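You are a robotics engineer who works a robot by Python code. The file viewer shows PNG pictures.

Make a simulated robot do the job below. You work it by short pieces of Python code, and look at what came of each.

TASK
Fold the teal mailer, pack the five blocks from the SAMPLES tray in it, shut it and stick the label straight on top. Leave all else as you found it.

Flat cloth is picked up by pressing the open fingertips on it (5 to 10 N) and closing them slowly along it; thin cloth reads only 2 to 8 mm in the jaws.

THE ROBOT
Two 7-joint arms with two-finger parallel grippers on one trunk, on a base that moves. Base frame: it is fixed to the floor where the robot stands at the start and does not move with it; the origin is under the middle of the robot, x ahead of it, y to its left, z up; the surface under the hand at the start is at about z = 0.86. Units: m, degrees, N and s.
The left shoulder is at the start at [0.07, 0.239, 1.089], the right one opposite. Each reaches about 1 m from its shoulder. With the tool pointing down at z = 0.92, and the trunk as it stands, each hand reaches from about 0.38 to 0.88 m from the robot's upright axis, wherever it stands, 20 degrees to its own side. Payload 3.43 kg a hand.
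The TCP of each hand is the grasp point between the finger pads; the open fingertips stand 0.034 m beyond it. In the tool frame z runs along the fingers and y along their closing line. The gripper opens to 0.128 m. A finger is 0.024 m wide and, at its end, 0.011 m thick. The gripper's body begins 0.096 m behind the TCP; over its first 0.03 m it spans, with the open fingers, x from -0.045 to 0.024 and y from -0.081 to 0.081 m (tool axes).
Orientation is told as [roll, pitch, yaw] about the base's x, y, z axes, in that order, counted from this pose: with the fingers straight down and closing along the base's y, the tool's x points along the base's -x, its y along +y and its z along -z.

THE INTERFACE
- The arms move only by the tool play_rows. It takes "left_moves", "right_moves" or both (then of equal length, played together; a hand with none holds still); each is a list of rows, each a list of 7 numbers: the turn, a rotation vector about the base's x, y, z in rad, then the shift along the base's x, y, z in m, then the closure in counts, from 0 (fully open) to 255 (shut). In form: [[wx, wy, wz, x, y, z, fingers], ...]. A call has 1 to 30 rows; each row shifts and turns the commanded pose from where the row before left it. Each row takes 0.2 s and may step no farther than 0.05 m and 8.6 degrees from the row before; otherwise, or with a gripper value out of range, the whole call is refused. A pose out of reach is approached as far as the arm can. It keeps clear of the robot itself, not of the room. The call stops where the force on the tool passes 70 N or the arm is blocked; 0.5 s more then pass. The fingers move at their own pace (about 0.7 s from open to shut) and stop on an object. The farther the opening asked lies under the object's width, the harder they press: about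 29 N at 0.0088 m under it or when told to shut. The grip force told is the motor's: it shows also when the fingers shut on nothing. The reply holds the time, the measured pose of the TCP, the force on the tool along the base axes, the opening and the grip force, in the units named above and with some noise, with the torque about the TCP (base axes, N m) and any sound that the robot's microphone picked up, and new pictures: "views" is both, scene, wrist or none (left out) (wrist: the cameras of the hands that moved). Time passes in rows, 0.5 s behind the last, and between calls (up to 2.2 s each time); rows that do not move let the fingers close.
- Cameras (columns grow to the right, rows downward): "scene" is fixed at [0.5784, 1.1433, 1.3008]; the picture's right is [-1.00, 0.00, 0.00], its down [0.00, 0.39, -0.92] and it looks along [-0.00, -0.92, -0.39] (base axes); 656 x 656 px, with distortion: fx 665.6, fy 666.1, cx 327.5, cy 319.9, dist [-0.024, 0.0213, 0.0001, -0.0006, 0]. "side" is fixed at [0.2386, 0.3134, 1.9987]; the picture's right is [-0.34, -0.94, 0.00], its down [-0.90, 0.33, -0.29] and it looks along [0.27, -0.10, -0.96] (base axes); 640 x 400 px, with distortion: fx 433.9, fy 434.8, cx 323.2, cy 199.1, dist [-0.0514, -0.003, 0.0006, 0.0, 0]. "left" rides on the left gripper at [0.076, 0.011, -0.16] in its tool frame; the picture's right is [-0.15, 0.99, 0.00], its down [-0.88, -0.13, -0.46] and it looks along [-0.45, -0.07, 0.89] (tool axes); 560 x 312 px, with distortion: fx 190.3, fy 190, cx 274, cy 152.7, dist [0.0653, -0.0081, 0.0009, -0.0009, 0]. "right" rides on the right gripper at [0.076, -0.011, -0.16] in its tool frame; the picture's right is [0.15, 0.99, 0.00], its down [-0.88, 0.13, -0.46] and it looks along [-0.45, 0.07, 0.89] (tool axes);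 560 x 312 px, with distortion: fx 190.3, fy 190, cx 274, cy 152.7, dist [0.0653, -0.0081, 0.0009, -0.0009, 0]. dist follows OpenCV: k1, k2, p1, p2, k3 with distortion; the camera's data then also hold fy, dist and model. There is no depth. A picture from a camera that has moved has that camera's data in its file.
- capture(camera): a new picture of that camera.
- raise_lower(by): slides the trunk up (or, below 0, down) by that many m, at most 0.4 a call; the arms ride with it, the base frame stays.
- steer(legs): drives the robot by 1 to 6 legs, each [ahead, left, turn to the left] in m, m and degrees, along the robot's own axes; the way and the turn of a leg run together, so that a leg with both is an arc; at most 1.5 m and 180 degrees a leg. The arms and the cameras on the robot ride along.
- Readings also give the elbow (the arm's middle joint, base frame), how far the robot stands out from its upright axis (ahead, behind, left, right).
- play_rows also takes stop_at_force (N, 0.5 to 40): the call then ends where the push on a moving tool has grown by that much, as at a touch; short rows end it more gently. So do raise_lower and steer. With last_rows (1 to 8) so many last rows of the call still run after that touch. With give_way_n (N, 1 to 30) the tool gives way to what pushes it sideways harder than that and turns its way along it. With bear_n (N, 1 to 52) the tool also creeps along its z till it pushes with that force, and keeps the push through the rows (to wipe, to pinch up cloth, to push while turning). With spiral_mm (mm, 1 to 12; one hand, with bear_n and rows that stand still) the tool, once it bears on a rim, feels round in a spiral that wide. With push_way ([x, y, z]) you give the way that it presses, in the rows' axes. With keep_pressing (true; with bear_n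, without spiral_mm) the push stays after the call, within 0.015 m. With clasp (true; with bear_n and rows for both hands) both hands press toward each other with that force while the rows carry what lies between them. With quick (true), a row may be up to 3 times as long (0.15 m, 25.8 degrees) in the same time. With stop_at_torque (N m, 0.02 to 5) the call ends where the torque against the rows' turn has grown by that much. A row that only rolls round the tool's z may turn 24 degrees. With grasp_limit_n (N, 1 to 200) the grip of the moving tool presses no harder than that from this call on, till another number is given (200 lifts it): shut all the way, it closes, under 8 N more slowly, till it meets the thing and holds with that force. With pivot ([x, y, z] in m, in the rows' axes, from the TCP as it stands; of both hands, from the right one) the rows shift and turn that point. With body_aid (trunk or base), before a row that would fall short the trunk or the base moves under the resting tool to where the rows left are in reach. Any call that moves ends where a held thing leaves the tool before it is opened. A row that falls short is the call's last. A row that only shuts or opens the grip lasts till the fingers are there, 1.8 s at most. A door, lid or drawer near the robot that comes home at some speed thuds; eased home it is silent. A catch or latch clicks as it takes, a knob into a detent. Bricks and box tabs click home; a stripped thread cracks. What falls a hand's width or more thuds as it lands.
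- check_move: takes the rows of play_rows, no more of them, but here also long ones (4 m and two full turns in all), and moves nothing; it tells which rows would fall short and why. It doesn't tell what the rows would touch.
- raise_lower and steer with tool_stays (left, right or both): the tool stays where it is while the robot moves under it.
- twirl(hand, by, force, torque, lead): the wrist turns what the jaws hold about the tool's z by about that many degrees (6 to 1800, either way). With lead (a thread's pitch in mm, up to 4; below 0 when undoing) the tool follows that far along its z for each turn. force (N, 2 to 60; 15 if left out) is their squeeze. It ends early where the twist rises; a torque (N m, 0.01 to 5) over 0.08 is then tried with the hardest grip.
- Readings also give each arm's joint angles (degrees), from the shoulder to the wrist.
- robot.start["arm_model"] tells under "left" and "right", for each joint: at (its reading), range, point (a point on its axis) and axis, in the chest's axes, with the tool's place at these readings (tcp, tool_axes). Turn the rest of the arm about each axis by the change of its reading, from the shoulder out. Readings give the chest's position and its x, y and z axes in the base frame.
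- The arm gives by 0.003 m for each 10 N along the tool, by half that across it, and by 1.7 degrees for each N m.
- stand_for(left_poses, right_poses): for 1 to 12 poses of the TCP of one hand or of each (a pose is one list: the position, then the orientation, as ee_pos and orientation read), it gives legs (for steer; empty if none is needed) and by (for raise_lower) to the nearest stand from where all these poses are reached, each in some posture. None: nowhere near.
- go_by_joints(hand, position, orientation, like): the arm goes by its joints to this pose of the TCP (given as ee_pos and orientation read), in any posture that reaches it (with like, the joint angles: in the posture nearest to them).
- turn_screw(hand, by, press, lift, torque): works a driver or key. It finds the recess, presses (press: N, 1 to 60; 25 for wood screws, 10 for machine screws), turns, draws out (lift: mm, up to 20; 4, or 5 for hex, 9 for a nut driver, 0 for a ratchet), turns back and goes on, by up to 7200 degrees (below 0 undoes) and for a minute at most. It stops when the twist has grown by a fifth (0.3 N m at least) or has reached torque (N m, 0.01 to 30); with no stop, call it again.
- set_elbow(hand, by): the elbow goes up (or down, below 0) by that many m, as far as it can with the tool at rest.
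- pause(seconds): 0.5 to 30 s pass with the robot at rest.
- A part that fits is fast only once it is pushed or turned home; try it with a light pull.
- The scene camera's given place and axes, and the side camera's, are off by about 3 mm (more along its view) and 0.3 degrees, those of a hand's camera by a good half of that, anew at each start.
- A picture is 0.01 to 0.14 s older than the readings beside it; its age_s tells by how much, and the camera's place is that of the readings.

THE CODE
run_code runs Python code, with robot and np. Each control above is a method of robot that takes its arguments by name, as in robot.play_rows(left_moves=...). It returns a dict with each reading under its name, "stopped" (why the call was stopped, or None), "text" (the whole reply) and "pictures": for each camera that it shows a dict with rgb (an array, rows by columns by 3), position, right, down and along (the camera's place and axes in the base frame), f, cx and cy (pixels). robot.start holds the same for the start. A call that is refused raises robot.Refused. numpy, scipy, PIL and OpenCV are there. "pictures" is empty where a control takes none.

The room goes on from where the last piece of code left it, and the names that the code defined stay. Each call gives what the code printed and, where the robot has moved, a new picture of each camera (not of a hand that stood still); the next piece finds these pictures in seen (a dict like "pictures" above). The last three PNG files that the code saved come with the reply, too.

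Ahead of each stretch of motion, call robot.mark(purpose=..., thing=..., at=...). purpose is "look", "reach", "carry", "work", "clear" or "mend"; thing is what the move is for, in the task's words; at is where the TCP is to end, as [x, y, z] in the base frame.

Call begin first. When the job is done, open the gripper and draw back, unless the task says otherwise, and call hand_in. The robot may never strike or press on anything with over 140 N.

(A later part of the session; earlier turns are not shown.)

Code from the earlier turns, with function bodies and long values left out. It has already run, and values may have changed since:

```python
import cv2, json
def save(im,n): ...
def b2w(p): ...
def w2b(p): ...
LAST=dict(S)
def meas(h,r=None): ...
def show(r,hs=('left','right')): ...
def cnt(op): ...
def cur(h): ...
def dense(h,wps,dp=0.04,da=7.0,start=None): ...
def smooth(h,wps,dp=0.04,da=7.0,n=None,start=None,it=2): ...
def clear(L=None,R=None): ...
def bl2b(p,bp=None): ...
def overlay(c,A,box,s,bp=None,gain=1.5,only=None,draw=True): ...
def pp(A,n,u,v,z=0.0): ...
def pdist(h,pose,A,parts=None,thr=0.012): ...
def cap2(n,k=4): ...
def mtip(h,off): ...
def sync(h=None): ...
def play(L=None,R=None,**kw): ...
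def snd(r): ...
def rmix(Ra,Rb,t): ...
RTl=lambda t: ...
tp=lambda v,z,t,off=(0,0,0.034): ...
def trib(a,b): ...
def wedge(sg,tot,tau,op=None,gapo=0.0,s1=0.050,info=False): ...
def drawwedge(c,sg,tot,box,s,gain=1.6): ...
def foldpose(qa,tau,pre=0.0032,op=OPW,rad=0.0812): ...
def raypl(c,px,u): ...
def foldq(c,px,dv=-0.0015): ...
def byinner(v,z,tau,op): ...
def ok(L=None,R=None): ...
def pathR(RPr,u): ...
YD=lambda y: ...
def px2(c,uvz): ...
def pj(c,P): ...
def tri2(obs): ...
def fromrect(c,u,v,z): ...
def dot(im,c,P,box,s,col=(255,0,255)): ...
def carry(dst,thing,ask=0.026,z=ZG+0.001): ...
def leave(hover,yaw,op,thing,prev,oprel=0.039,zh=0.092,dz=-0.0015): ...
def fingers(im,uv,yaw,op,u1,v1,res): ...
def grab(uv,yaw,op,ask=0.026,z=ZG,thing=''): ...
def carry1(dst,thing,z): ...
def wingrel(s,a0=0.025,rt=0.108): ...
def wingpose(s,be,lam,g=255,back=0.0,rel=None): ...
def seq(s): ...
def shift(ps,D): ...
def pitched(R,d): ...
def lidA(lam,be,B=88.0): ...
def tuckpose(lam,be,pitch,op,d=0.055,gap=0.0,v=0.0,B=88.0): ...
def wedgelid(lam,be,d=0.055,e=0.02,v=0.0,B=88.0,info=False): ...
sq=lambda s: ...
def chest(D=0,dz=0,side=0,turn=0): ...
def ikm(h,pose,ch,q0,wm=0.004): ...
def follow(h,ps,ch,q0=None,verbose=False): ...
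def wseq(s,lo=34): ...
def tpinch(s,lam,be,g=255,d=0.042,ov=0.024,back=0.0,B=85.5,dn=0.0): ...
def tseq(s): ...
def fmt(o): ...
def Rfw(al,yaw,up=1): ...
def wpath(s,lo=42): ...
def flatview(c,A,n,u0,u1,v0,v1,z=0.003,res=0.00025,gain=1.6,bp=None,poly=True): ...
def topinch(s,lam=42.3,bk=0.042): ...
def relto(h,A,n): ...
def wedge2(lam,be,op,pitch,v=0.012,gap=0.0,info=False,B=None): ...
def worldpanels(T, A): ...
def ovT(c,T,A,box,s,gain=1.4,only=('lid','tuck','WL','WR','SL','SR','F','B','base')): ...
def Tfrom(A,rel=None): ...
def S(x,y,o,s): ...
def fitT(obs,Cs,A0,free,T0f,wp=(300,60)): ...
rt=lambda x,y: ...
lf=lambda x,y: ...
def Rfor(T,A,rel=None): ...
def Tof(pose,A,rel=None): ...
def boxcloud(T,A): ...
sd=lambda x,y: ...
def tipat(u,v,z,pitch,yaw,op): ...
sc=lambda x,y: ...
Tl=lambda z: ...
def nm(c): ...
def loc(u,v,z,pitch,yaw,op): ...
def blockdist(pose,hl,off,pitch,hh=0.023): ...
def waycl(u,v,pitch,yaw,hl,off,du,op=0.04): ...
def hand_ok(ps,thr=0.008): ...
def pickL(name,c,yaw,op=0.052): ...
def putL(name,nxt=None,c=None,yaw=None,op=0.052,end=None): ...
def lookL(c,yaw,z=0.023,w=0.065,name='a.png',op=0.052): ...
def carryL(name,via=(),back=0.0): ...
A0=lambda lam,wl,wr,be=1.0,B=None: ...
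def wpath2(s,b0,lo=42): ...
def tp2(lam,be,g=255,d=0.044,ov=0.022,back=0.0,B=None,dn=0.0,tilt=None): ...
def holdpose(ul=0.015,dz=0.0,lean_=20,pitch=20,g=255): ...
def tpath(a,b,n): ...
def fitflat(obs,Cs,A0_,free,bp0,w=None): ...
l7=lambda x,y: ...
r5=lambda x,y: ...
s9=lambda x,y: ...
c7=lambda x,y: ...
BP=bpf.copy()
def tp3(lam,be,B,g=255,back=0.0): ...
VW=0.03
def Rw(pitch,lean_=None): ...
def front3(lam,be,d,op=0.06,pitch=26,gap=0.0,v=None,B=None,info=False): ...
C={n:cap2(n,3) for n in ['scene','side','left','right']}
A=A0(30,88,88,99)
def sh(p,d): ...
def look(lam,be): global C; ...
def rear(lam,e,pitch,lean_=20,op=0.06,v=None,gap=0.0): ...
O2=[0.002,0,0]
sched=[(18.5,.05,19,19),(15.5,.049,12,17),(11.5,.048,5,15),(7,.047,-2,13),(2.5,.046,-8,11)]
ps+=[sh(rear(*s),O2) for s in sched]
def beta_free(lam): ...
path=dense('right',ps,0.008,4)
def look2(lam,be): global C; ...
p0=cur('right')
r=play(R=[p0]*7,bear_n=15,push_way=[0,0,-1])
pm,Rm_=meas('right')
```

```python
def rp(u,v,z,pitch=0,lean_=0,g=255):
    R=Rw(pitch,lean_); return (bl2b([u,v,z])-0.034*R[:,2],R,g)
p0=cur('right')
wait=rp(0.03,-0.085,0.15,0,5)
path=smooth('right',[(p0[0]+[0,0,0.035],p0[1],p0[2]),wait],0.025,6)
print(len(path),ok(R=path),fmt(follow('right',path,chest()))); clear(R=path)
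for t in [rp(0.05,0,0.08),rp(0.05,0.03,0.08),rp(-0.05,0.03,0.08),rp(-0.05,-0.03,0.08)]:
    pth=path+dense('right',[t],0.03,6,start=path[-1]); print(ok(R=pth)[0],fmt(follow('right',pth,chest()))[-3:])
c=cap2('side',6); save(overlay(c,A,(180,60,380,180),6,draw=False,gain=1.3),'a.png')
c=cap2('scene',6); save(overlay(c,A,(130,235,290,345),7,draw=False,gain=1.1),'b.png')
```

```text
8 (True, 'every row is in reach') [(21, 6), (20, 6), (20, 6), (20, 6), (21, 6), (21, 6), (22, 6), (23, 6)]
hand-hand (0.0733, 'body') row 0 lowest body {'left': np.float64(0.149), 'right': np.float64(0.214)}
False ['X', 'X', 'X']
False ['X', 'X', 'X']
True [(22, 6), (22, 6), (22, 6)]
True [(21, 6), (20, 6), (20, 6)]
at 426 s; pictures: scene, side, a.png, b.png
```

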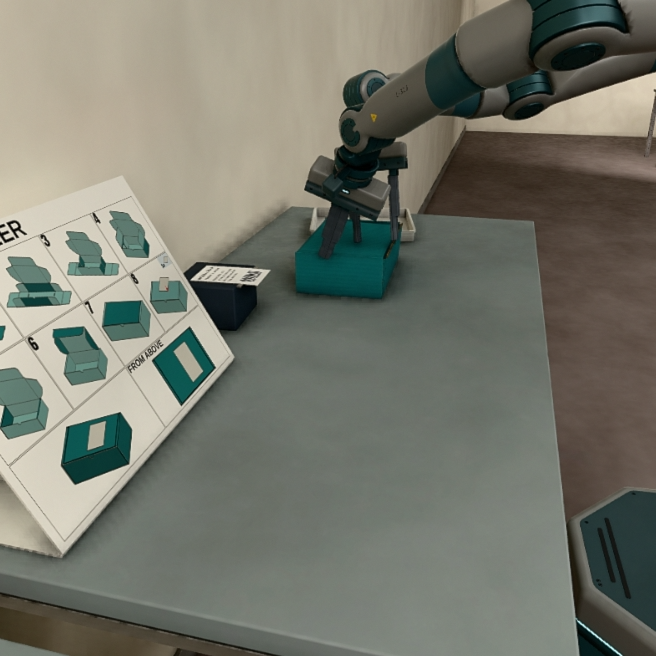

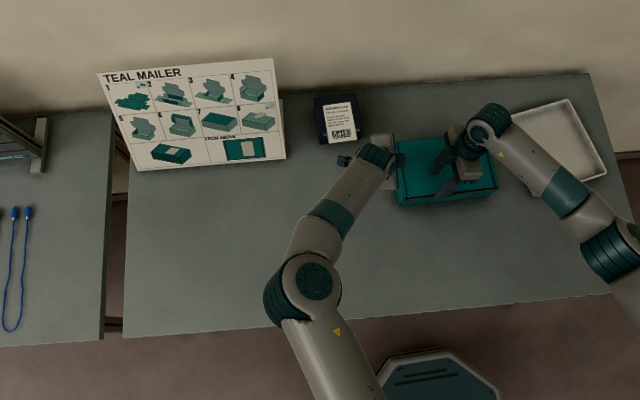

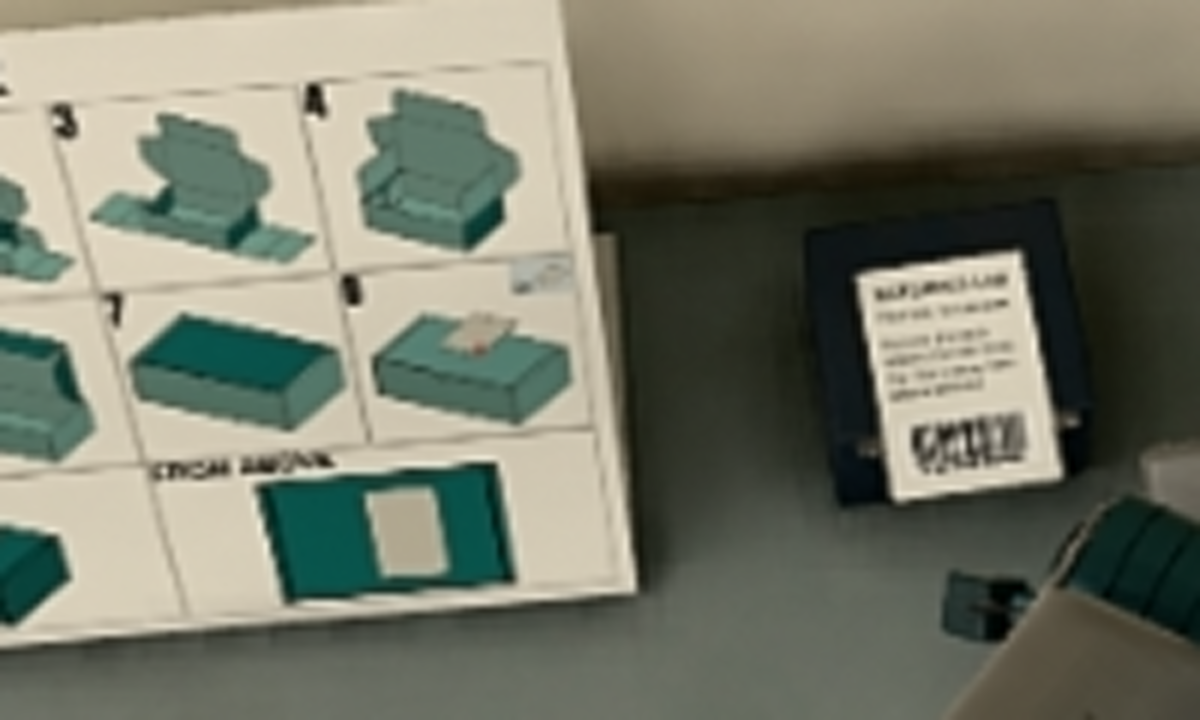

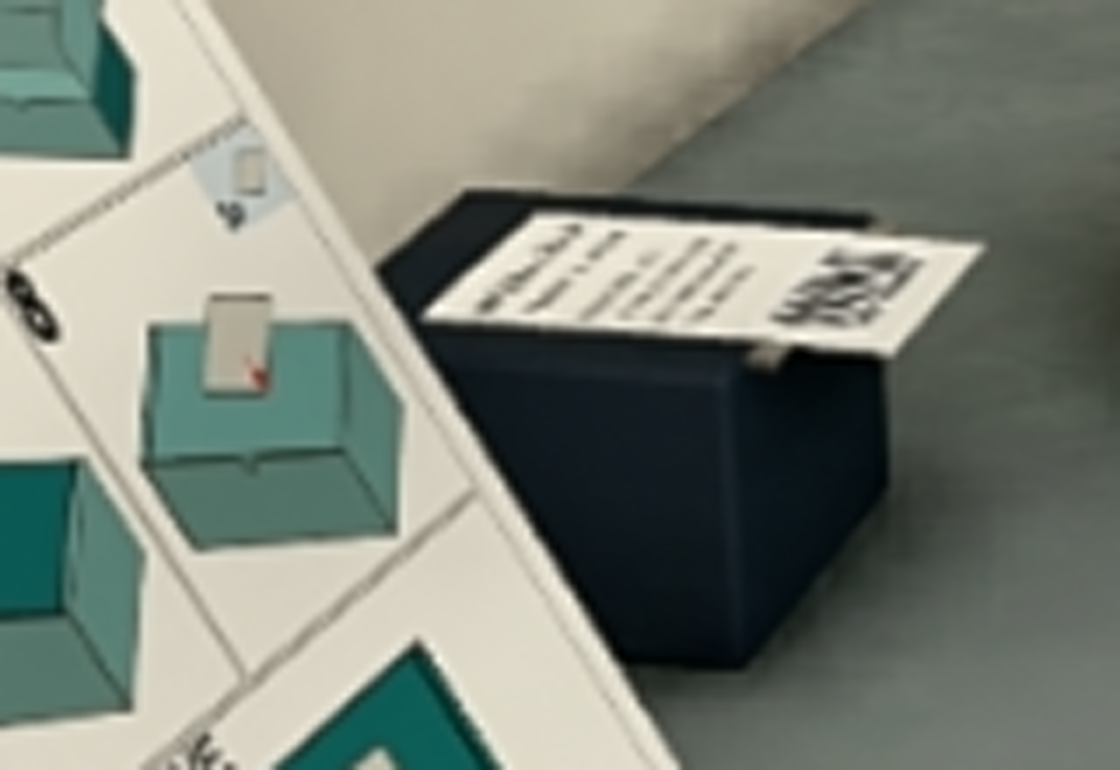

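```python
cs=cap2('scene',8)
im=overlay(cs,A,(145,320,225,410),11,draw=False,gain=1.1); save(im,'a.png')
im=overlay(cs,A,(50,400,140,490),11,draw=False,gain=1.1); save(im,'b.png')
cd=cap2('side',8)
im=overlay(cd,A,(215,130,275,168),18,draw=False,gain=1.3); save(im,'c.png')
```

```text
at 426 s; pictures: a.png, b.png, c.png
```

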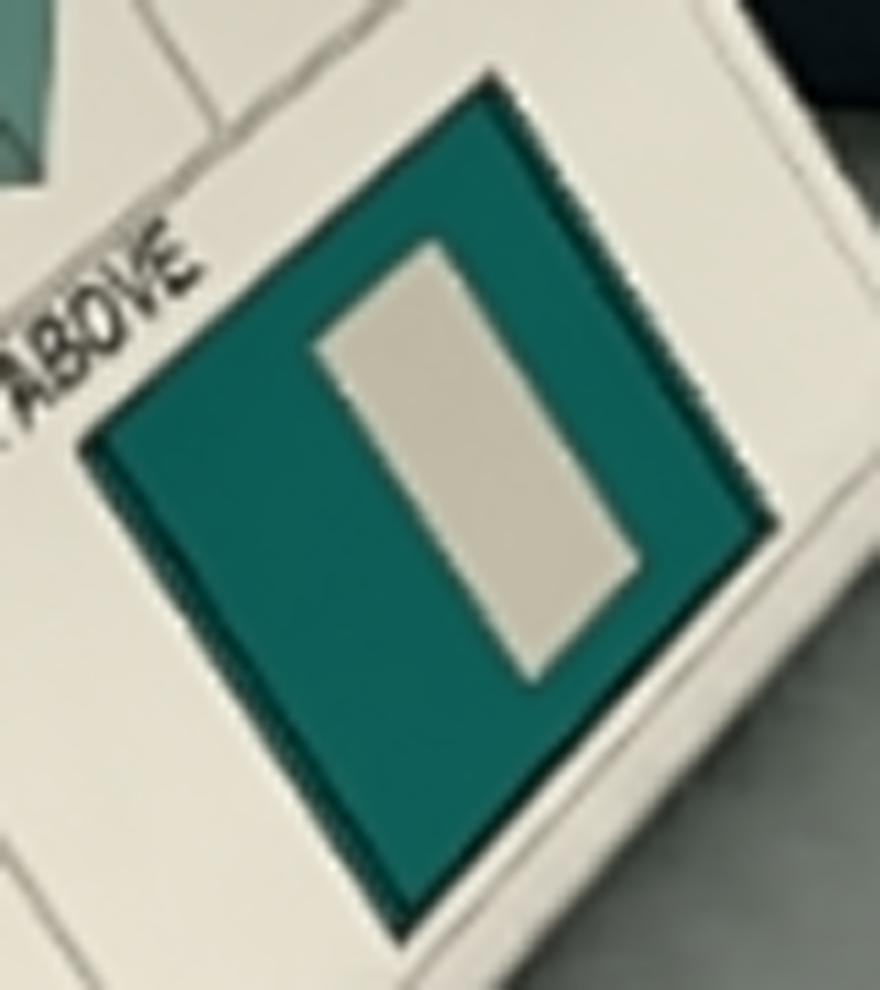

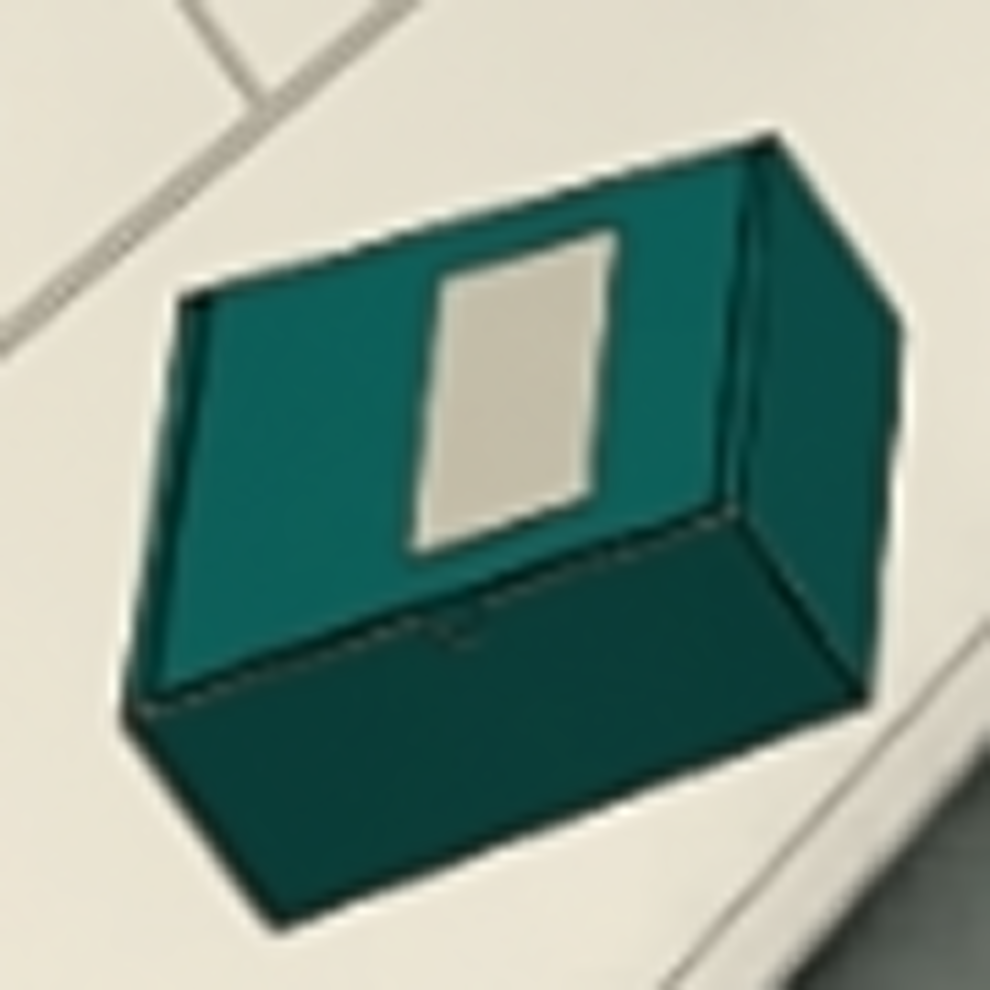

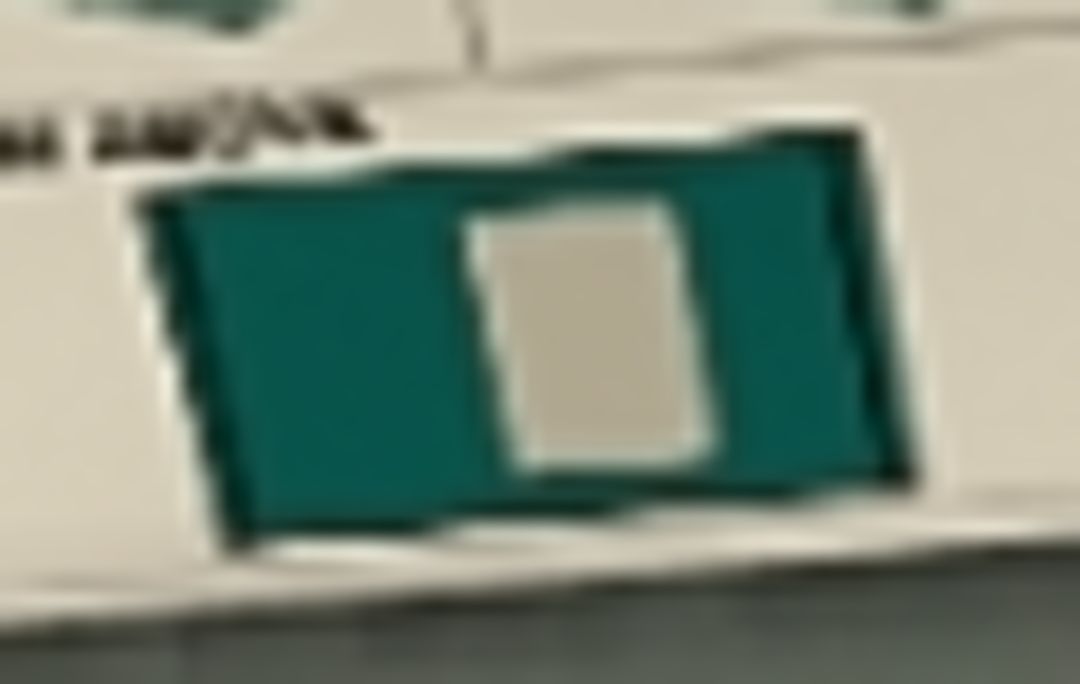

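```python
Hm=cv2.getPerspectiveTransform(np.float32([(75,447),(492,67),(783,522),(402,950)]),np.float32([(0.08,0.131),(0.08,-0.131),(-0.08,-0.131),(-0.08,0.131)]))
q=cv2.perspectiveTransform(np.float32([[(308,345),(434,233),(645,563),(531,690)]]),Hm)[0]; print(q.round(4),q.mean(0))
Hm=cv2.getPerspectiveTransform(np.float32([(128,188),(865,122),(922,490),(222,555)]),np.float32([(0.08,0.131),(0.08,-0.131),(-0.08,-0.131),(-0.08,0.131)]))
q=cv2.perspectiveTransform(np.float32([[(458,212),(672,192),(722,460),(512,480)]]),Hm)[0]; print(q.round(4),q.mean(0))
for pit,ln in [(10,0),(15,0),(20,0),(25,0),(15,10)]:
    wait=rp(0.03,-0.10,0.15,pit,ln)
    path=smooth('right',[(p0[0]+[0,0,0.035],p0[1],p0[2]),wait],0.025,6)
    o=[]
    for t in [rp(0.055,-0.02,0.08,pit,ln),rp(0.055,0.01,0.08,pit,ln),rp(-0.05,0.01,0.08,pit,ln),rp(-0.05,-0.05,0.08,pit,ln)]:
        pth=path+dense('right',[t],0.03,6,start=path[-1]); f=follow('right',pth,chest()); o.append((ok(R=pth)[0],fmt(f)[-1],int(f[-1][0][3])))
    print(pit,ln,o)
# label on the dispenser
save(overlay(cs,A,(180,250,280,300),12,draw=False,gain=1.0),'a.png')
save(overlay(cd,A,(305,88,370,150),14,draw=False,gain=1.2),'b.png')
```

```text
[[ 0.0571  0.0197]
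 [ 0.0557 -0.0604]
 [-0.0572 -0.06  ]
 [-0.0577  0.0195]] [-0.00051967 -0.02028218]
[[ 0.0581  0.0181]
 [ 0.0584 -0.0587]
 [-0.0583 -0.0591]
 [-0.0585  0.0191]] [-8.366257e-05 -2.014836e-02]
10 0 [(True, (16, 2), 19), (False, 'X', 11), (True, (24, 6), 66), (True, (23, 6), 72)]
15 0 [(True, (23, 2), 38), (True, (18, 2), 32), (True, (25, 7), 72), (True, (25, 6), 78)]
20 0 [(True, (27, 2), 48), (True, (23, 2), 44), (True, (21, 7), 77), (True, (23, 7), 83)]
25 0 [(True, (25, 5), 56), (True, (25, 5), 52), (True, (18, 7), 82), (True, (20, 7), 87)]
15 10 [(True, (28, 2), 43), (True, (24, 2), 40), (True, (29, 7), 76), (True, (31, 6), 80)]
at 426 s; pictures: scene, side, a.png, b.png
```

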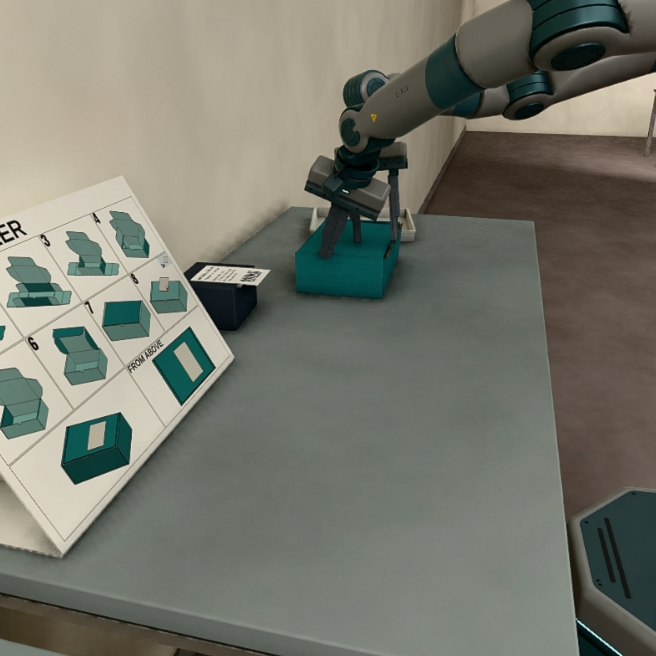

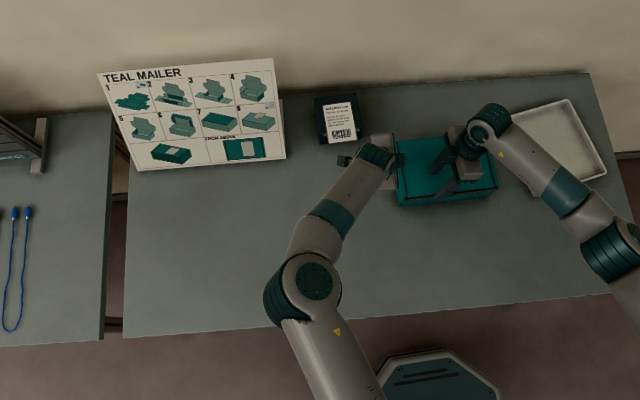

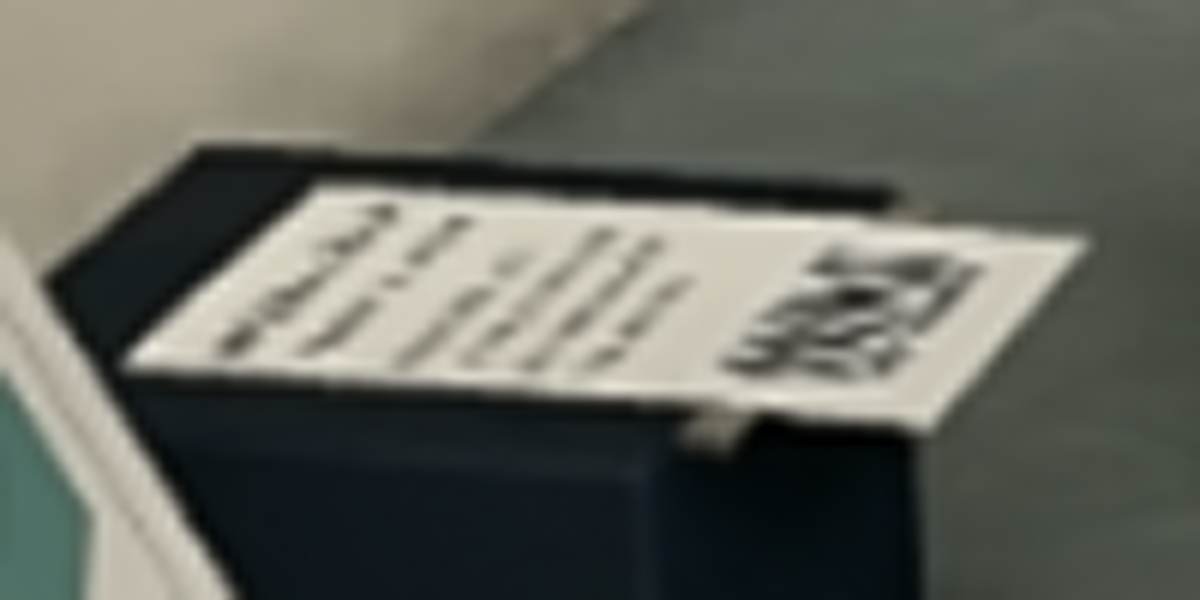

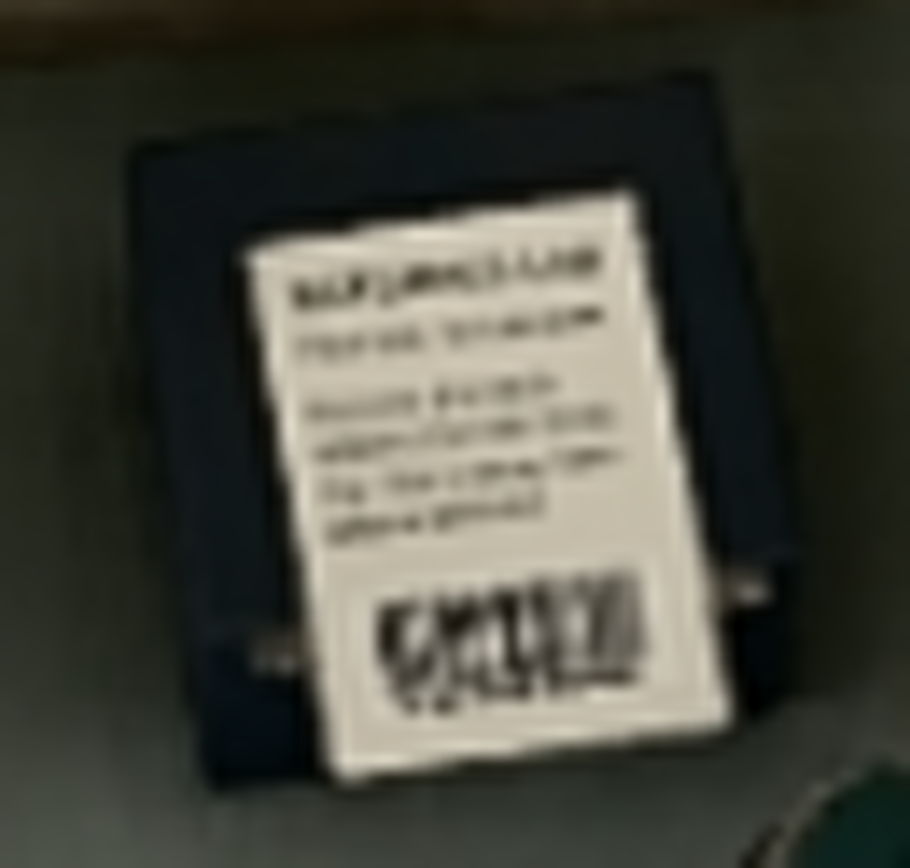

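```python
p0=cur('right')
wait=rp(0.035,-0.10,0.15,17,3)
path=smooth('right',[(p0[0]+[0,0,0.035],p0[1],p0[2]),wait],0.025,6)
print(len(path),ok(R=path))
robot.mark(purpose='clear',thing='lid of the teal mailer',at=[float(x) for x in b2w(wait[0])])
r=play(R=path); snd(r); show(r,['left'])
look2(0,90)
o1=(180,250);o2=(305,88)
LC=[]
for a,b in [((118,368),(243,248)),((318,182),(632,190)),((1095,240),(735,730)),((930,432),(338,783))]:
    t=tri2([(cs,S(*a,o1,12)),(cd,S(*b,o2,14))]); print(t); LC.append(t[0])
```

```text
8 (True, 'every row is in reach')
t 428.0 stopped: None
  right p [ 0.2733 -0.0935  0.1776] z [ 0.28   0.066 -0.958] y [-0.958 -0.05  -0.284] dmm [-0.   1.5 -4.9] F [ 0.2 -0.4 -0.6] M [ 0.03 -0.   -0.03] op 0.0001 gf 19.6 q [  70   17  -63   65 -125   86  132]
   ["right joints allow a turn about the tool's z of: [60.0, -310.0]"]
t 428.0 stopped: None
  left p [0.2497 0.15   0.1091] z [ 0.346 -0.349 -0.871] y [0.934 0.042 0.354] dmm [-0.3  1.8  7.6] F [-5.7  1.  31.3] M [-0.49  0.05 -0.08] op 0.0 gf 1.6 q [  89   23 -119   66  109  -34  -60]
   ["right joints allow a turn about the tool's z of: [60.0, -310.0]"]
(array([0.4388, 0.3199, 0.0739]), array([0.0008, 0.0008]))
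(array([0.4453, 0.2426, 0.0753]), array([0.0007, 0.0007]))
(array([0.3291, 0.2333, 0.0741]), array([0.0009, 0.0009]))
(array([0.3245, 0.3099, 0.0724]), array([0.001, 0.001]))
at 428 s; pictures: scene, right, side, a.png, b.png, c.png
```

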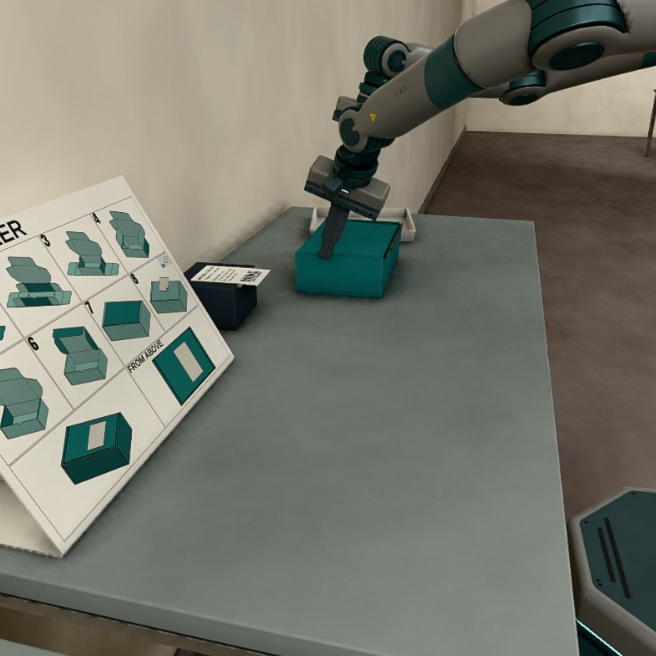

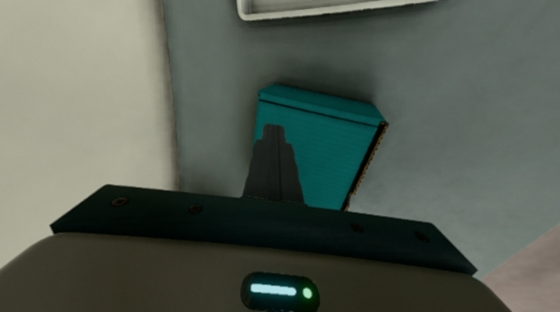

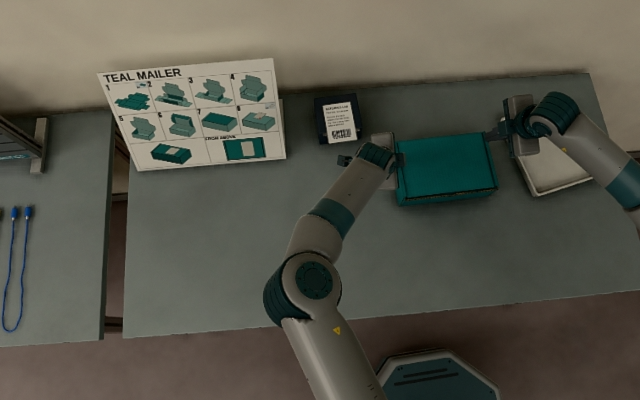

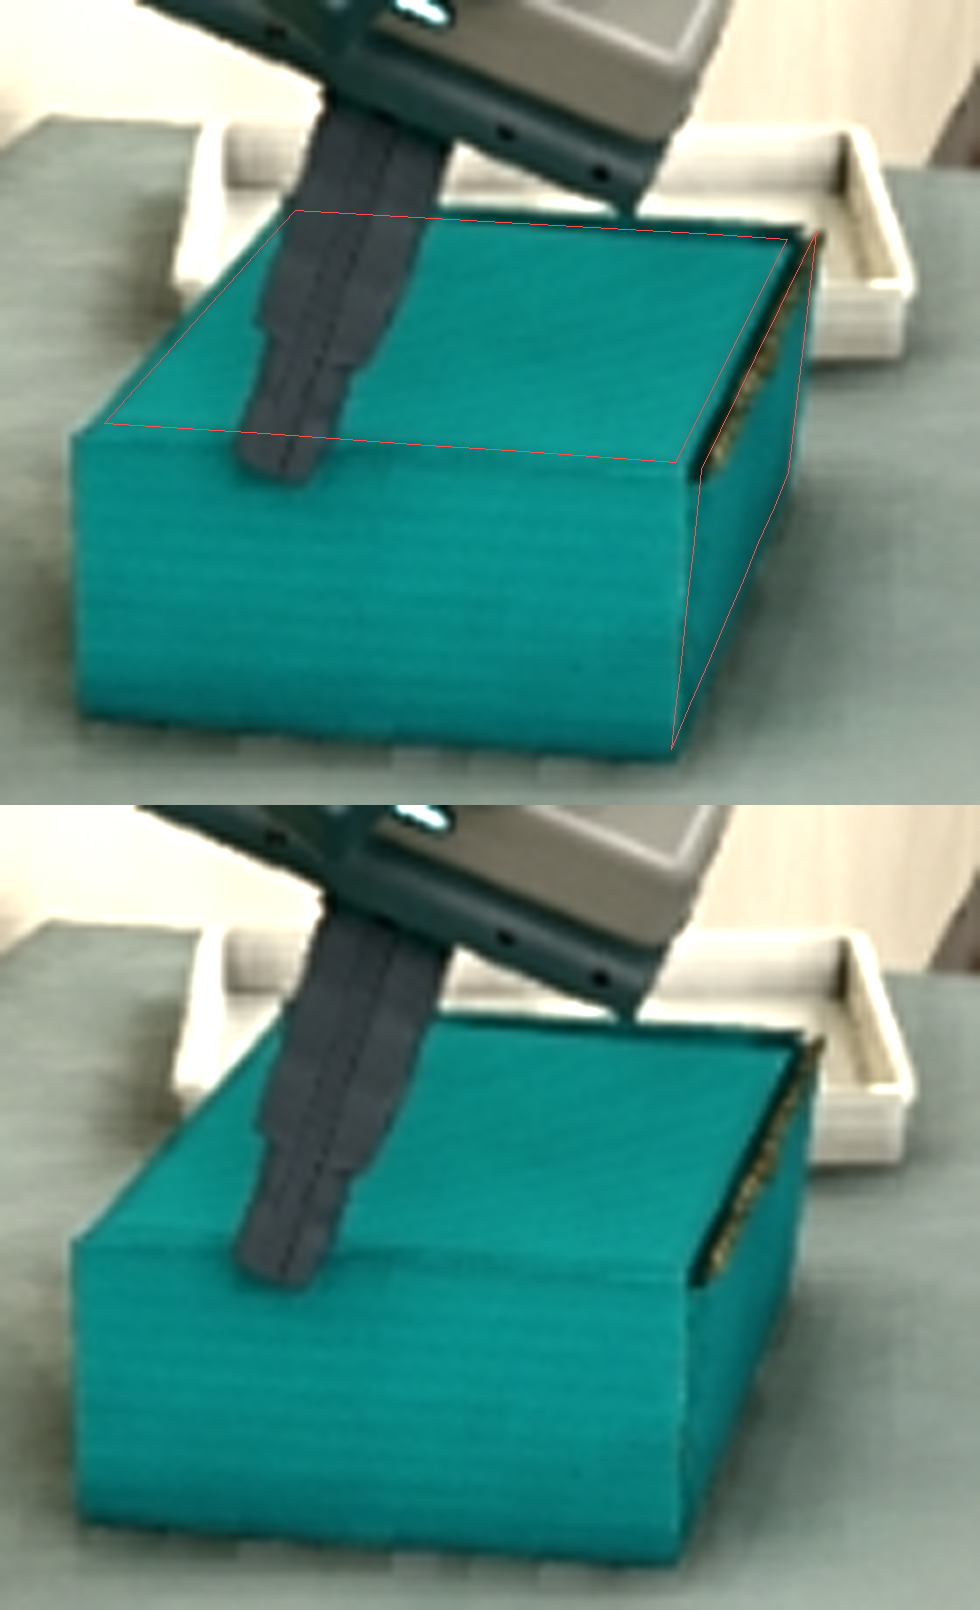

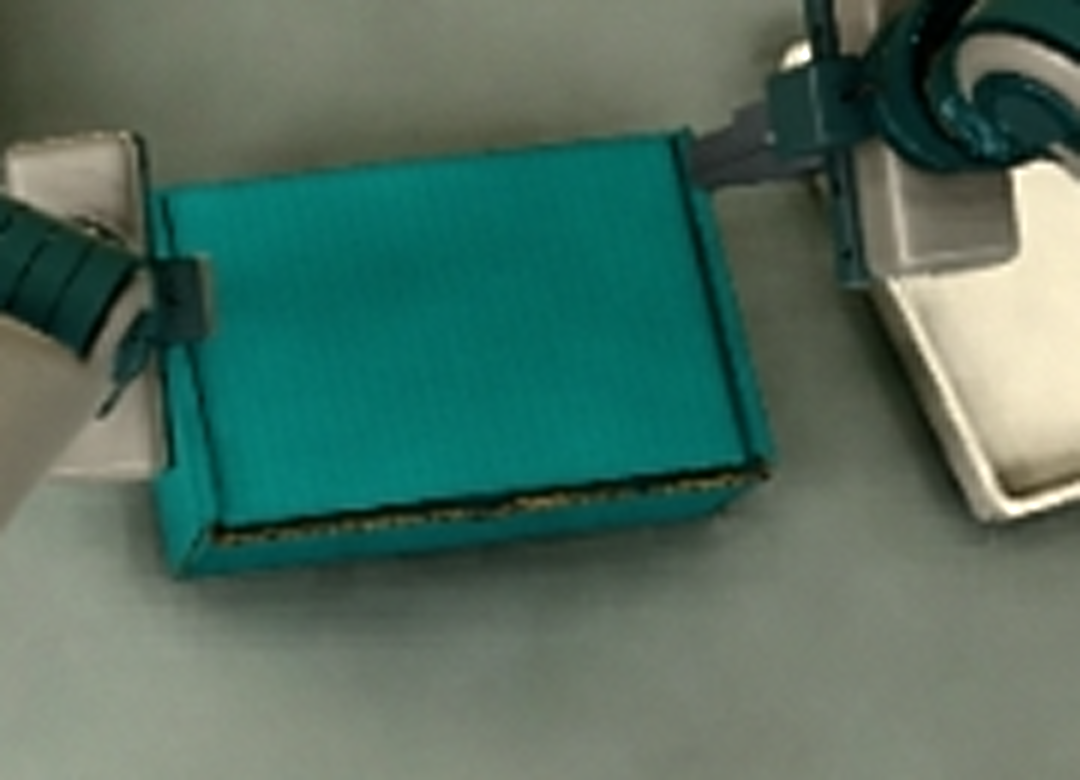

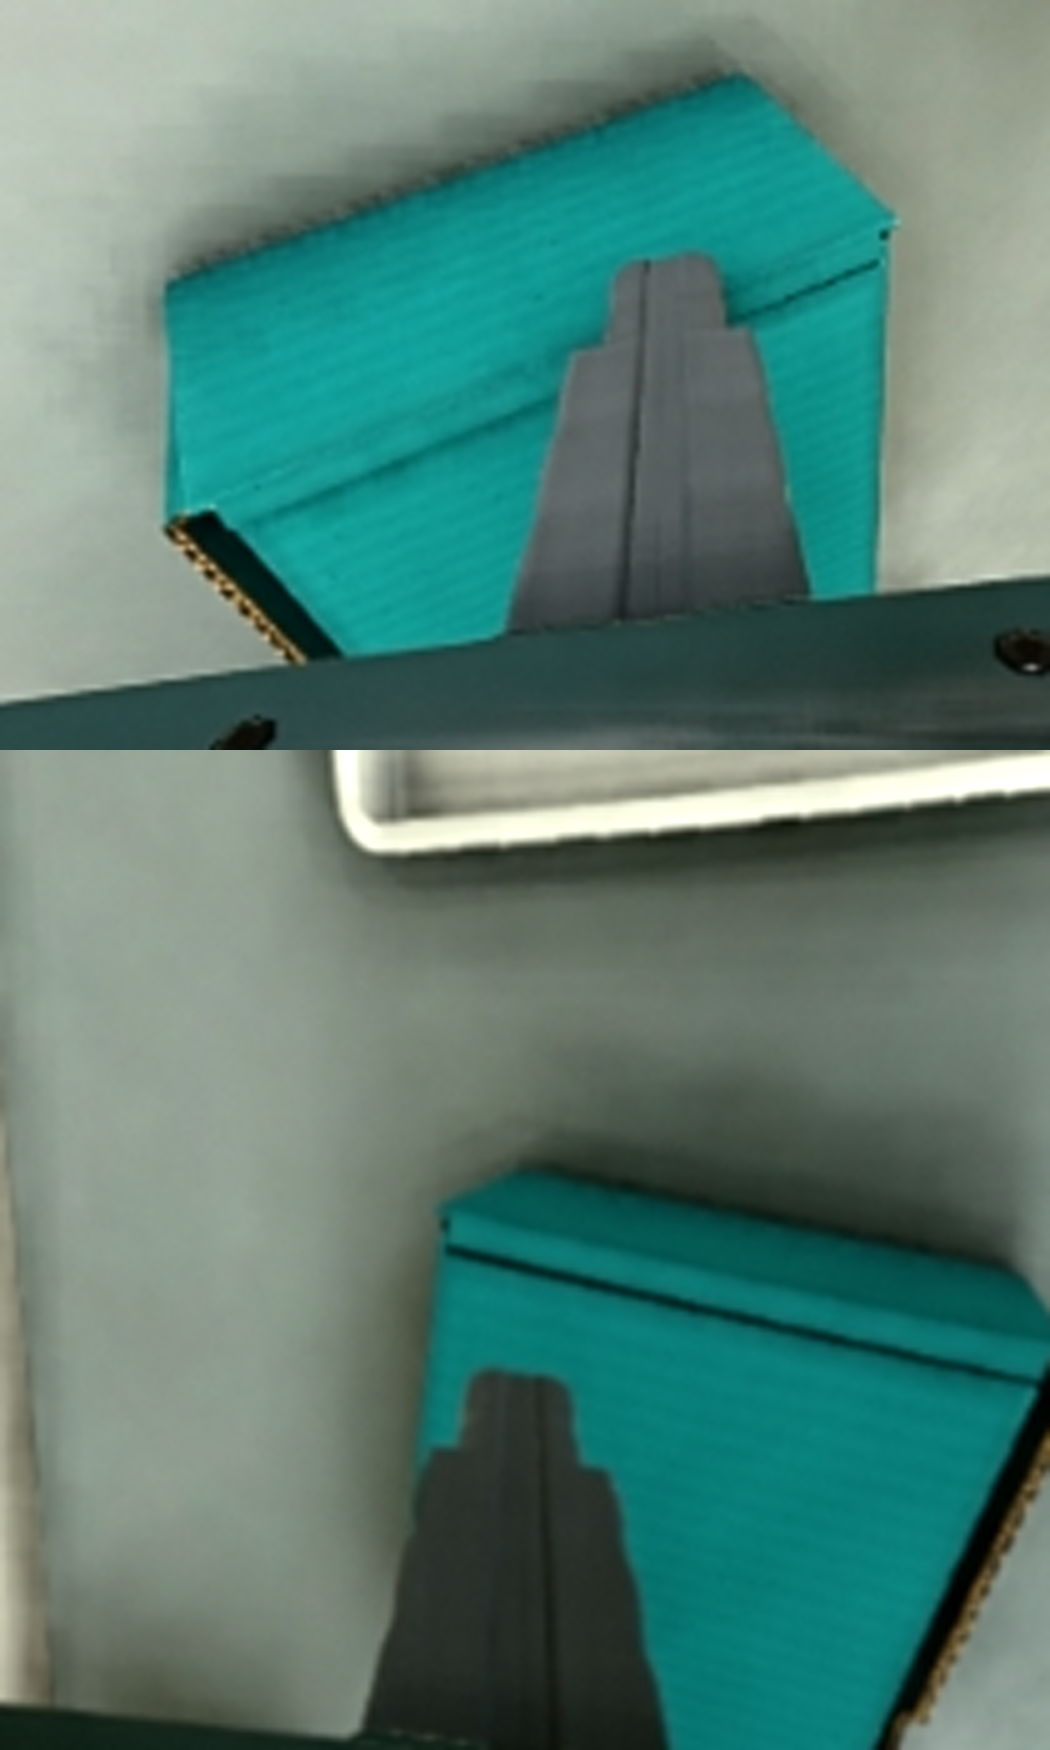

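```python
LC=np.array(LC); LN=(LC[2]+LC[3])/2; LF=(LC[0]+LC[1])/2; LY=np.degrees(np.arctan2(*(LF-LN)[[1,0]])); print(LN,LF,LY,np.linalg.norm(LF-LN))
def pin(tip,al,yaw,op,up=1):
    R=Rfw(al,yaw,up); return (np.array(tip,float)-0.034*R[:,2],R,cnt(op) if op>0 else 255)
sync('left'); l0=cur('left')
ld=np.array([np.cos(np.radians(LY)),np.sin(np.radians(LY)),0])
for al in (10,15,20):
    pre=pin(LN-0.04*ld+[0,0,0.003],al,LY,0.03); gr=pin(LN+0.014*ld,al,LY,0.03)
    path=smooth('left',[(l0[0]+[-0.003,0.01,0.04],l0[1],255),pre],0.035,7)
    pl=pin(bl2b([-0.043,-0.02,0.095]),al,BP[2],0)
    rest=dense('left',[gr,(gr[0]+[-0.04,0,0.08],gr[1],255),(pl[0]+[0,0,0.06],pl[1],255),pl,(pl[0]+[-0.08,0,0.02],pl[1],255)],0.04,7,start=path[-1])
    f=follow('left',path+rest,chest()); print(al,len(path),ok(L=path+rest),fmt(f)); print(f[len(path)+1][0].round(),f[-4][0].round()); clear(L=path+rest)
    print([pdist('left',p,A0(0,88,88,90)) for p in path])
```

```text
[0.3268  0.2716  0.07325] [0.44205 0.28125 0.0746 ] 4.7862695420124615 0.11566117542200582
10 10 (True, 'every row is in reach') [(26, 3), (20, 3), (24, 3), (32, 3), (37, 3), (42, 3), (45, 3), (47, 3), (49, 3), (49, 3), (50, 3), (50, 3), (50, 3), (50, 3), (50, 3), (49, 3), (49, 3), (46, 6), (42, 6), (38, 6), (35, 6), (32, 6), (29, 6), (31, 6), (32, 2), (29, 6), (25, 6), (21, 6)]
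[ 60.  28. -96.  67. -32. -46.  30.] [  56.    9. -100.   87.  -25.  -82.   14.]
hand-hand (0.0666, 'body') row 21 lowest body {'left': np.float64(0.016), 'right': np.float64(0.249)}
[{}, {}, {}, {}, {}, {}, {}, {}, {}, {}]
15 10 (True, 'every row is in reach') [(27, 3), (21, 3), (22, 3), (29, 3), (34, 3), (39, 3), (42, 3), (44, 3), (46, 3), (47, 3), (47, 3), (47, 3), (47, 3), (47, 3), (47, 3), (46, 3), (46, 3), (46, 6), (42, 6), (38, 6), (35, 6), (31, 6), (28, 6), (30, 6), (32, 2), (28, 6), (24, 6), (19, 6)]
[ 63.  29. -99.  69. -23. -45.  25.] [  60.    9. -102.   89.  -16.  -82.   14.]
hand-hand (0.0566, 'body') row 21 lowest body {'left': np.float64(0.029), 'right': np.float64(0.249)}
[{}, {}, {}, {}, {}, {}, {}, {}, {}, {}]
20 9 (True, 'every row is in reach') [(27, 3), (20, 3), (22, 3), (29, 3), (34, 3), (38, 3), (41, 3), (43, 3), (44, 3), (44, 3), (45, 3), (44, 3), (44, 3), (44, 3), (44, 3), (44, 3), (44, 3), (43, 6), (39, 6), (35, 6), (32, 6), (29, 6), (31, 6), (32, 2), (28, 6), (24, 6), (19, 6)]
[  67.   29. -102.   71.  -13.  -44.   20.] [  65.    9. -105.   91.   -8.  -82.   15.]
hand-hand (0.0473, 'body') row 21 lowest body {'left': np.float64(0.042), 'right': np.float64(0.249)}
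[{}, {}, {}, {}, {}, {}, {}, {}, {}]
at 428 s; pictures: scene, side
```

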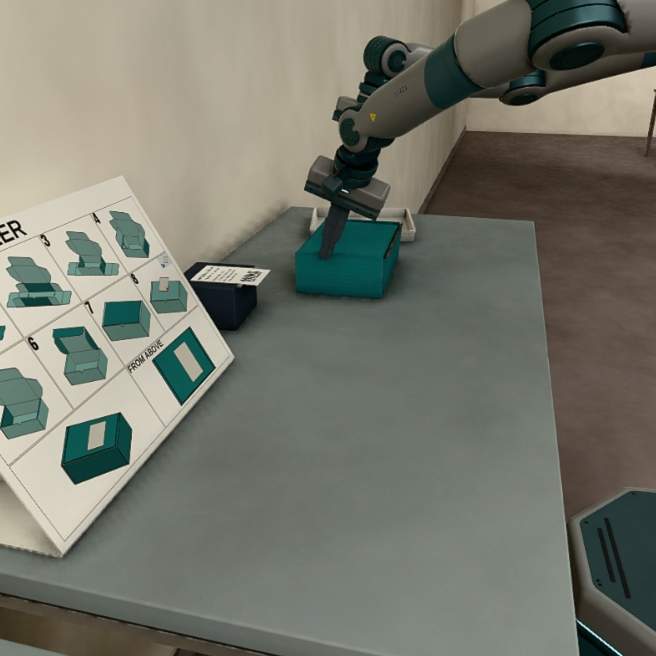

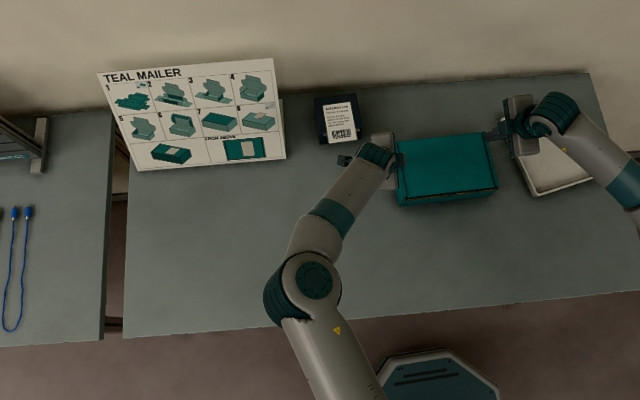

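```python
AL=14
pre=pin(LN-0.03*ld+[0,0,0.006],AL,LY,0.03)
path=smooth('left',[(l0[0]+[-0.003,0.008,0.045],l0[1],255),pre],0.03,7)
print([p[0].round(3) for p in path[:3]],l0[0], ok(L=path))
robot.mark(purpose='reach',thing='label',at=[float(x) for x in b2w(pre[0])])
r=play(L=path+[path[-1]]); snd(r)
print({k:w2b(np.array(v)).round(3) for k,v in r.items() if 'elbow' in k})
C={n:cap2(n,4) for n in ['scene','side','left']}
def marks(c,pts,box,s,gain=1.2):
    im=overlay(c,A,box,s,draw=False,gain=gain)
    for q in pts:
        uv=(px2(c,q)-box[:2]+0.5)*s-0.5; cv2.drawMarker(im,tuple(np.round(uv).astype(int)),(255,0,0),cv2.MARKER_CROSS,14,1)
    return im
def tips(h):
    o=LAST[h+'_opening']/2; return [mtip(h,[x,y,0.034]) for x in(-.012,.012) for y in(-o,o)]
save(marks(C['left'],list(LC)+tips('left'),(190,40,360,200),6,1.0),'a.png')
save(marks(C['scene'],list(LC)+tips('left'),(180,230,340,330),7),'b.png')
save(marks(C['side'],list(LC)+tips('left'),(300,88,390,190),9),'c.png')
print(np.array(tips('left')).round(4))
```

```text
[array([0.25 , 0.154, 0.129]), array([0.25 , 0.166, 0.14 ]), array([0.252, 0.178, 0.134])] [0.25204676 0.14830254 0.10054015] (True, 'every row is in reach')
t 431.2 stopped: None
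  left p [0.26   0.2697 0.079 ] z [ 0.963  0.084 -0.257] y [0.256 0.024 0.966] dmm [-4.   3.4 -8.5] F [0.8 0.2 0.4] M [ 0.   -0.01 -0.03] op 0.0299 gf 0.1 q [  64   34 -104   82  -23  -54   26]
   ["left joints allow a turn about the tool's z of: [230.0, -280.0]"]
{'left_elbow': array([-0.174,  0.455,  0.318]), 'right_elbow': array([-0.049, -0.328,  0.361])}
[[0.29   0.2603 0.0558]
 [0.2977 0.261  0.0847]
 [0.2879 0.2842 0.0558]
 [0.2956 0.2849 0.0847]]
at 431 s; pictures: scene, left, side, a.png, b.png, c.png
```

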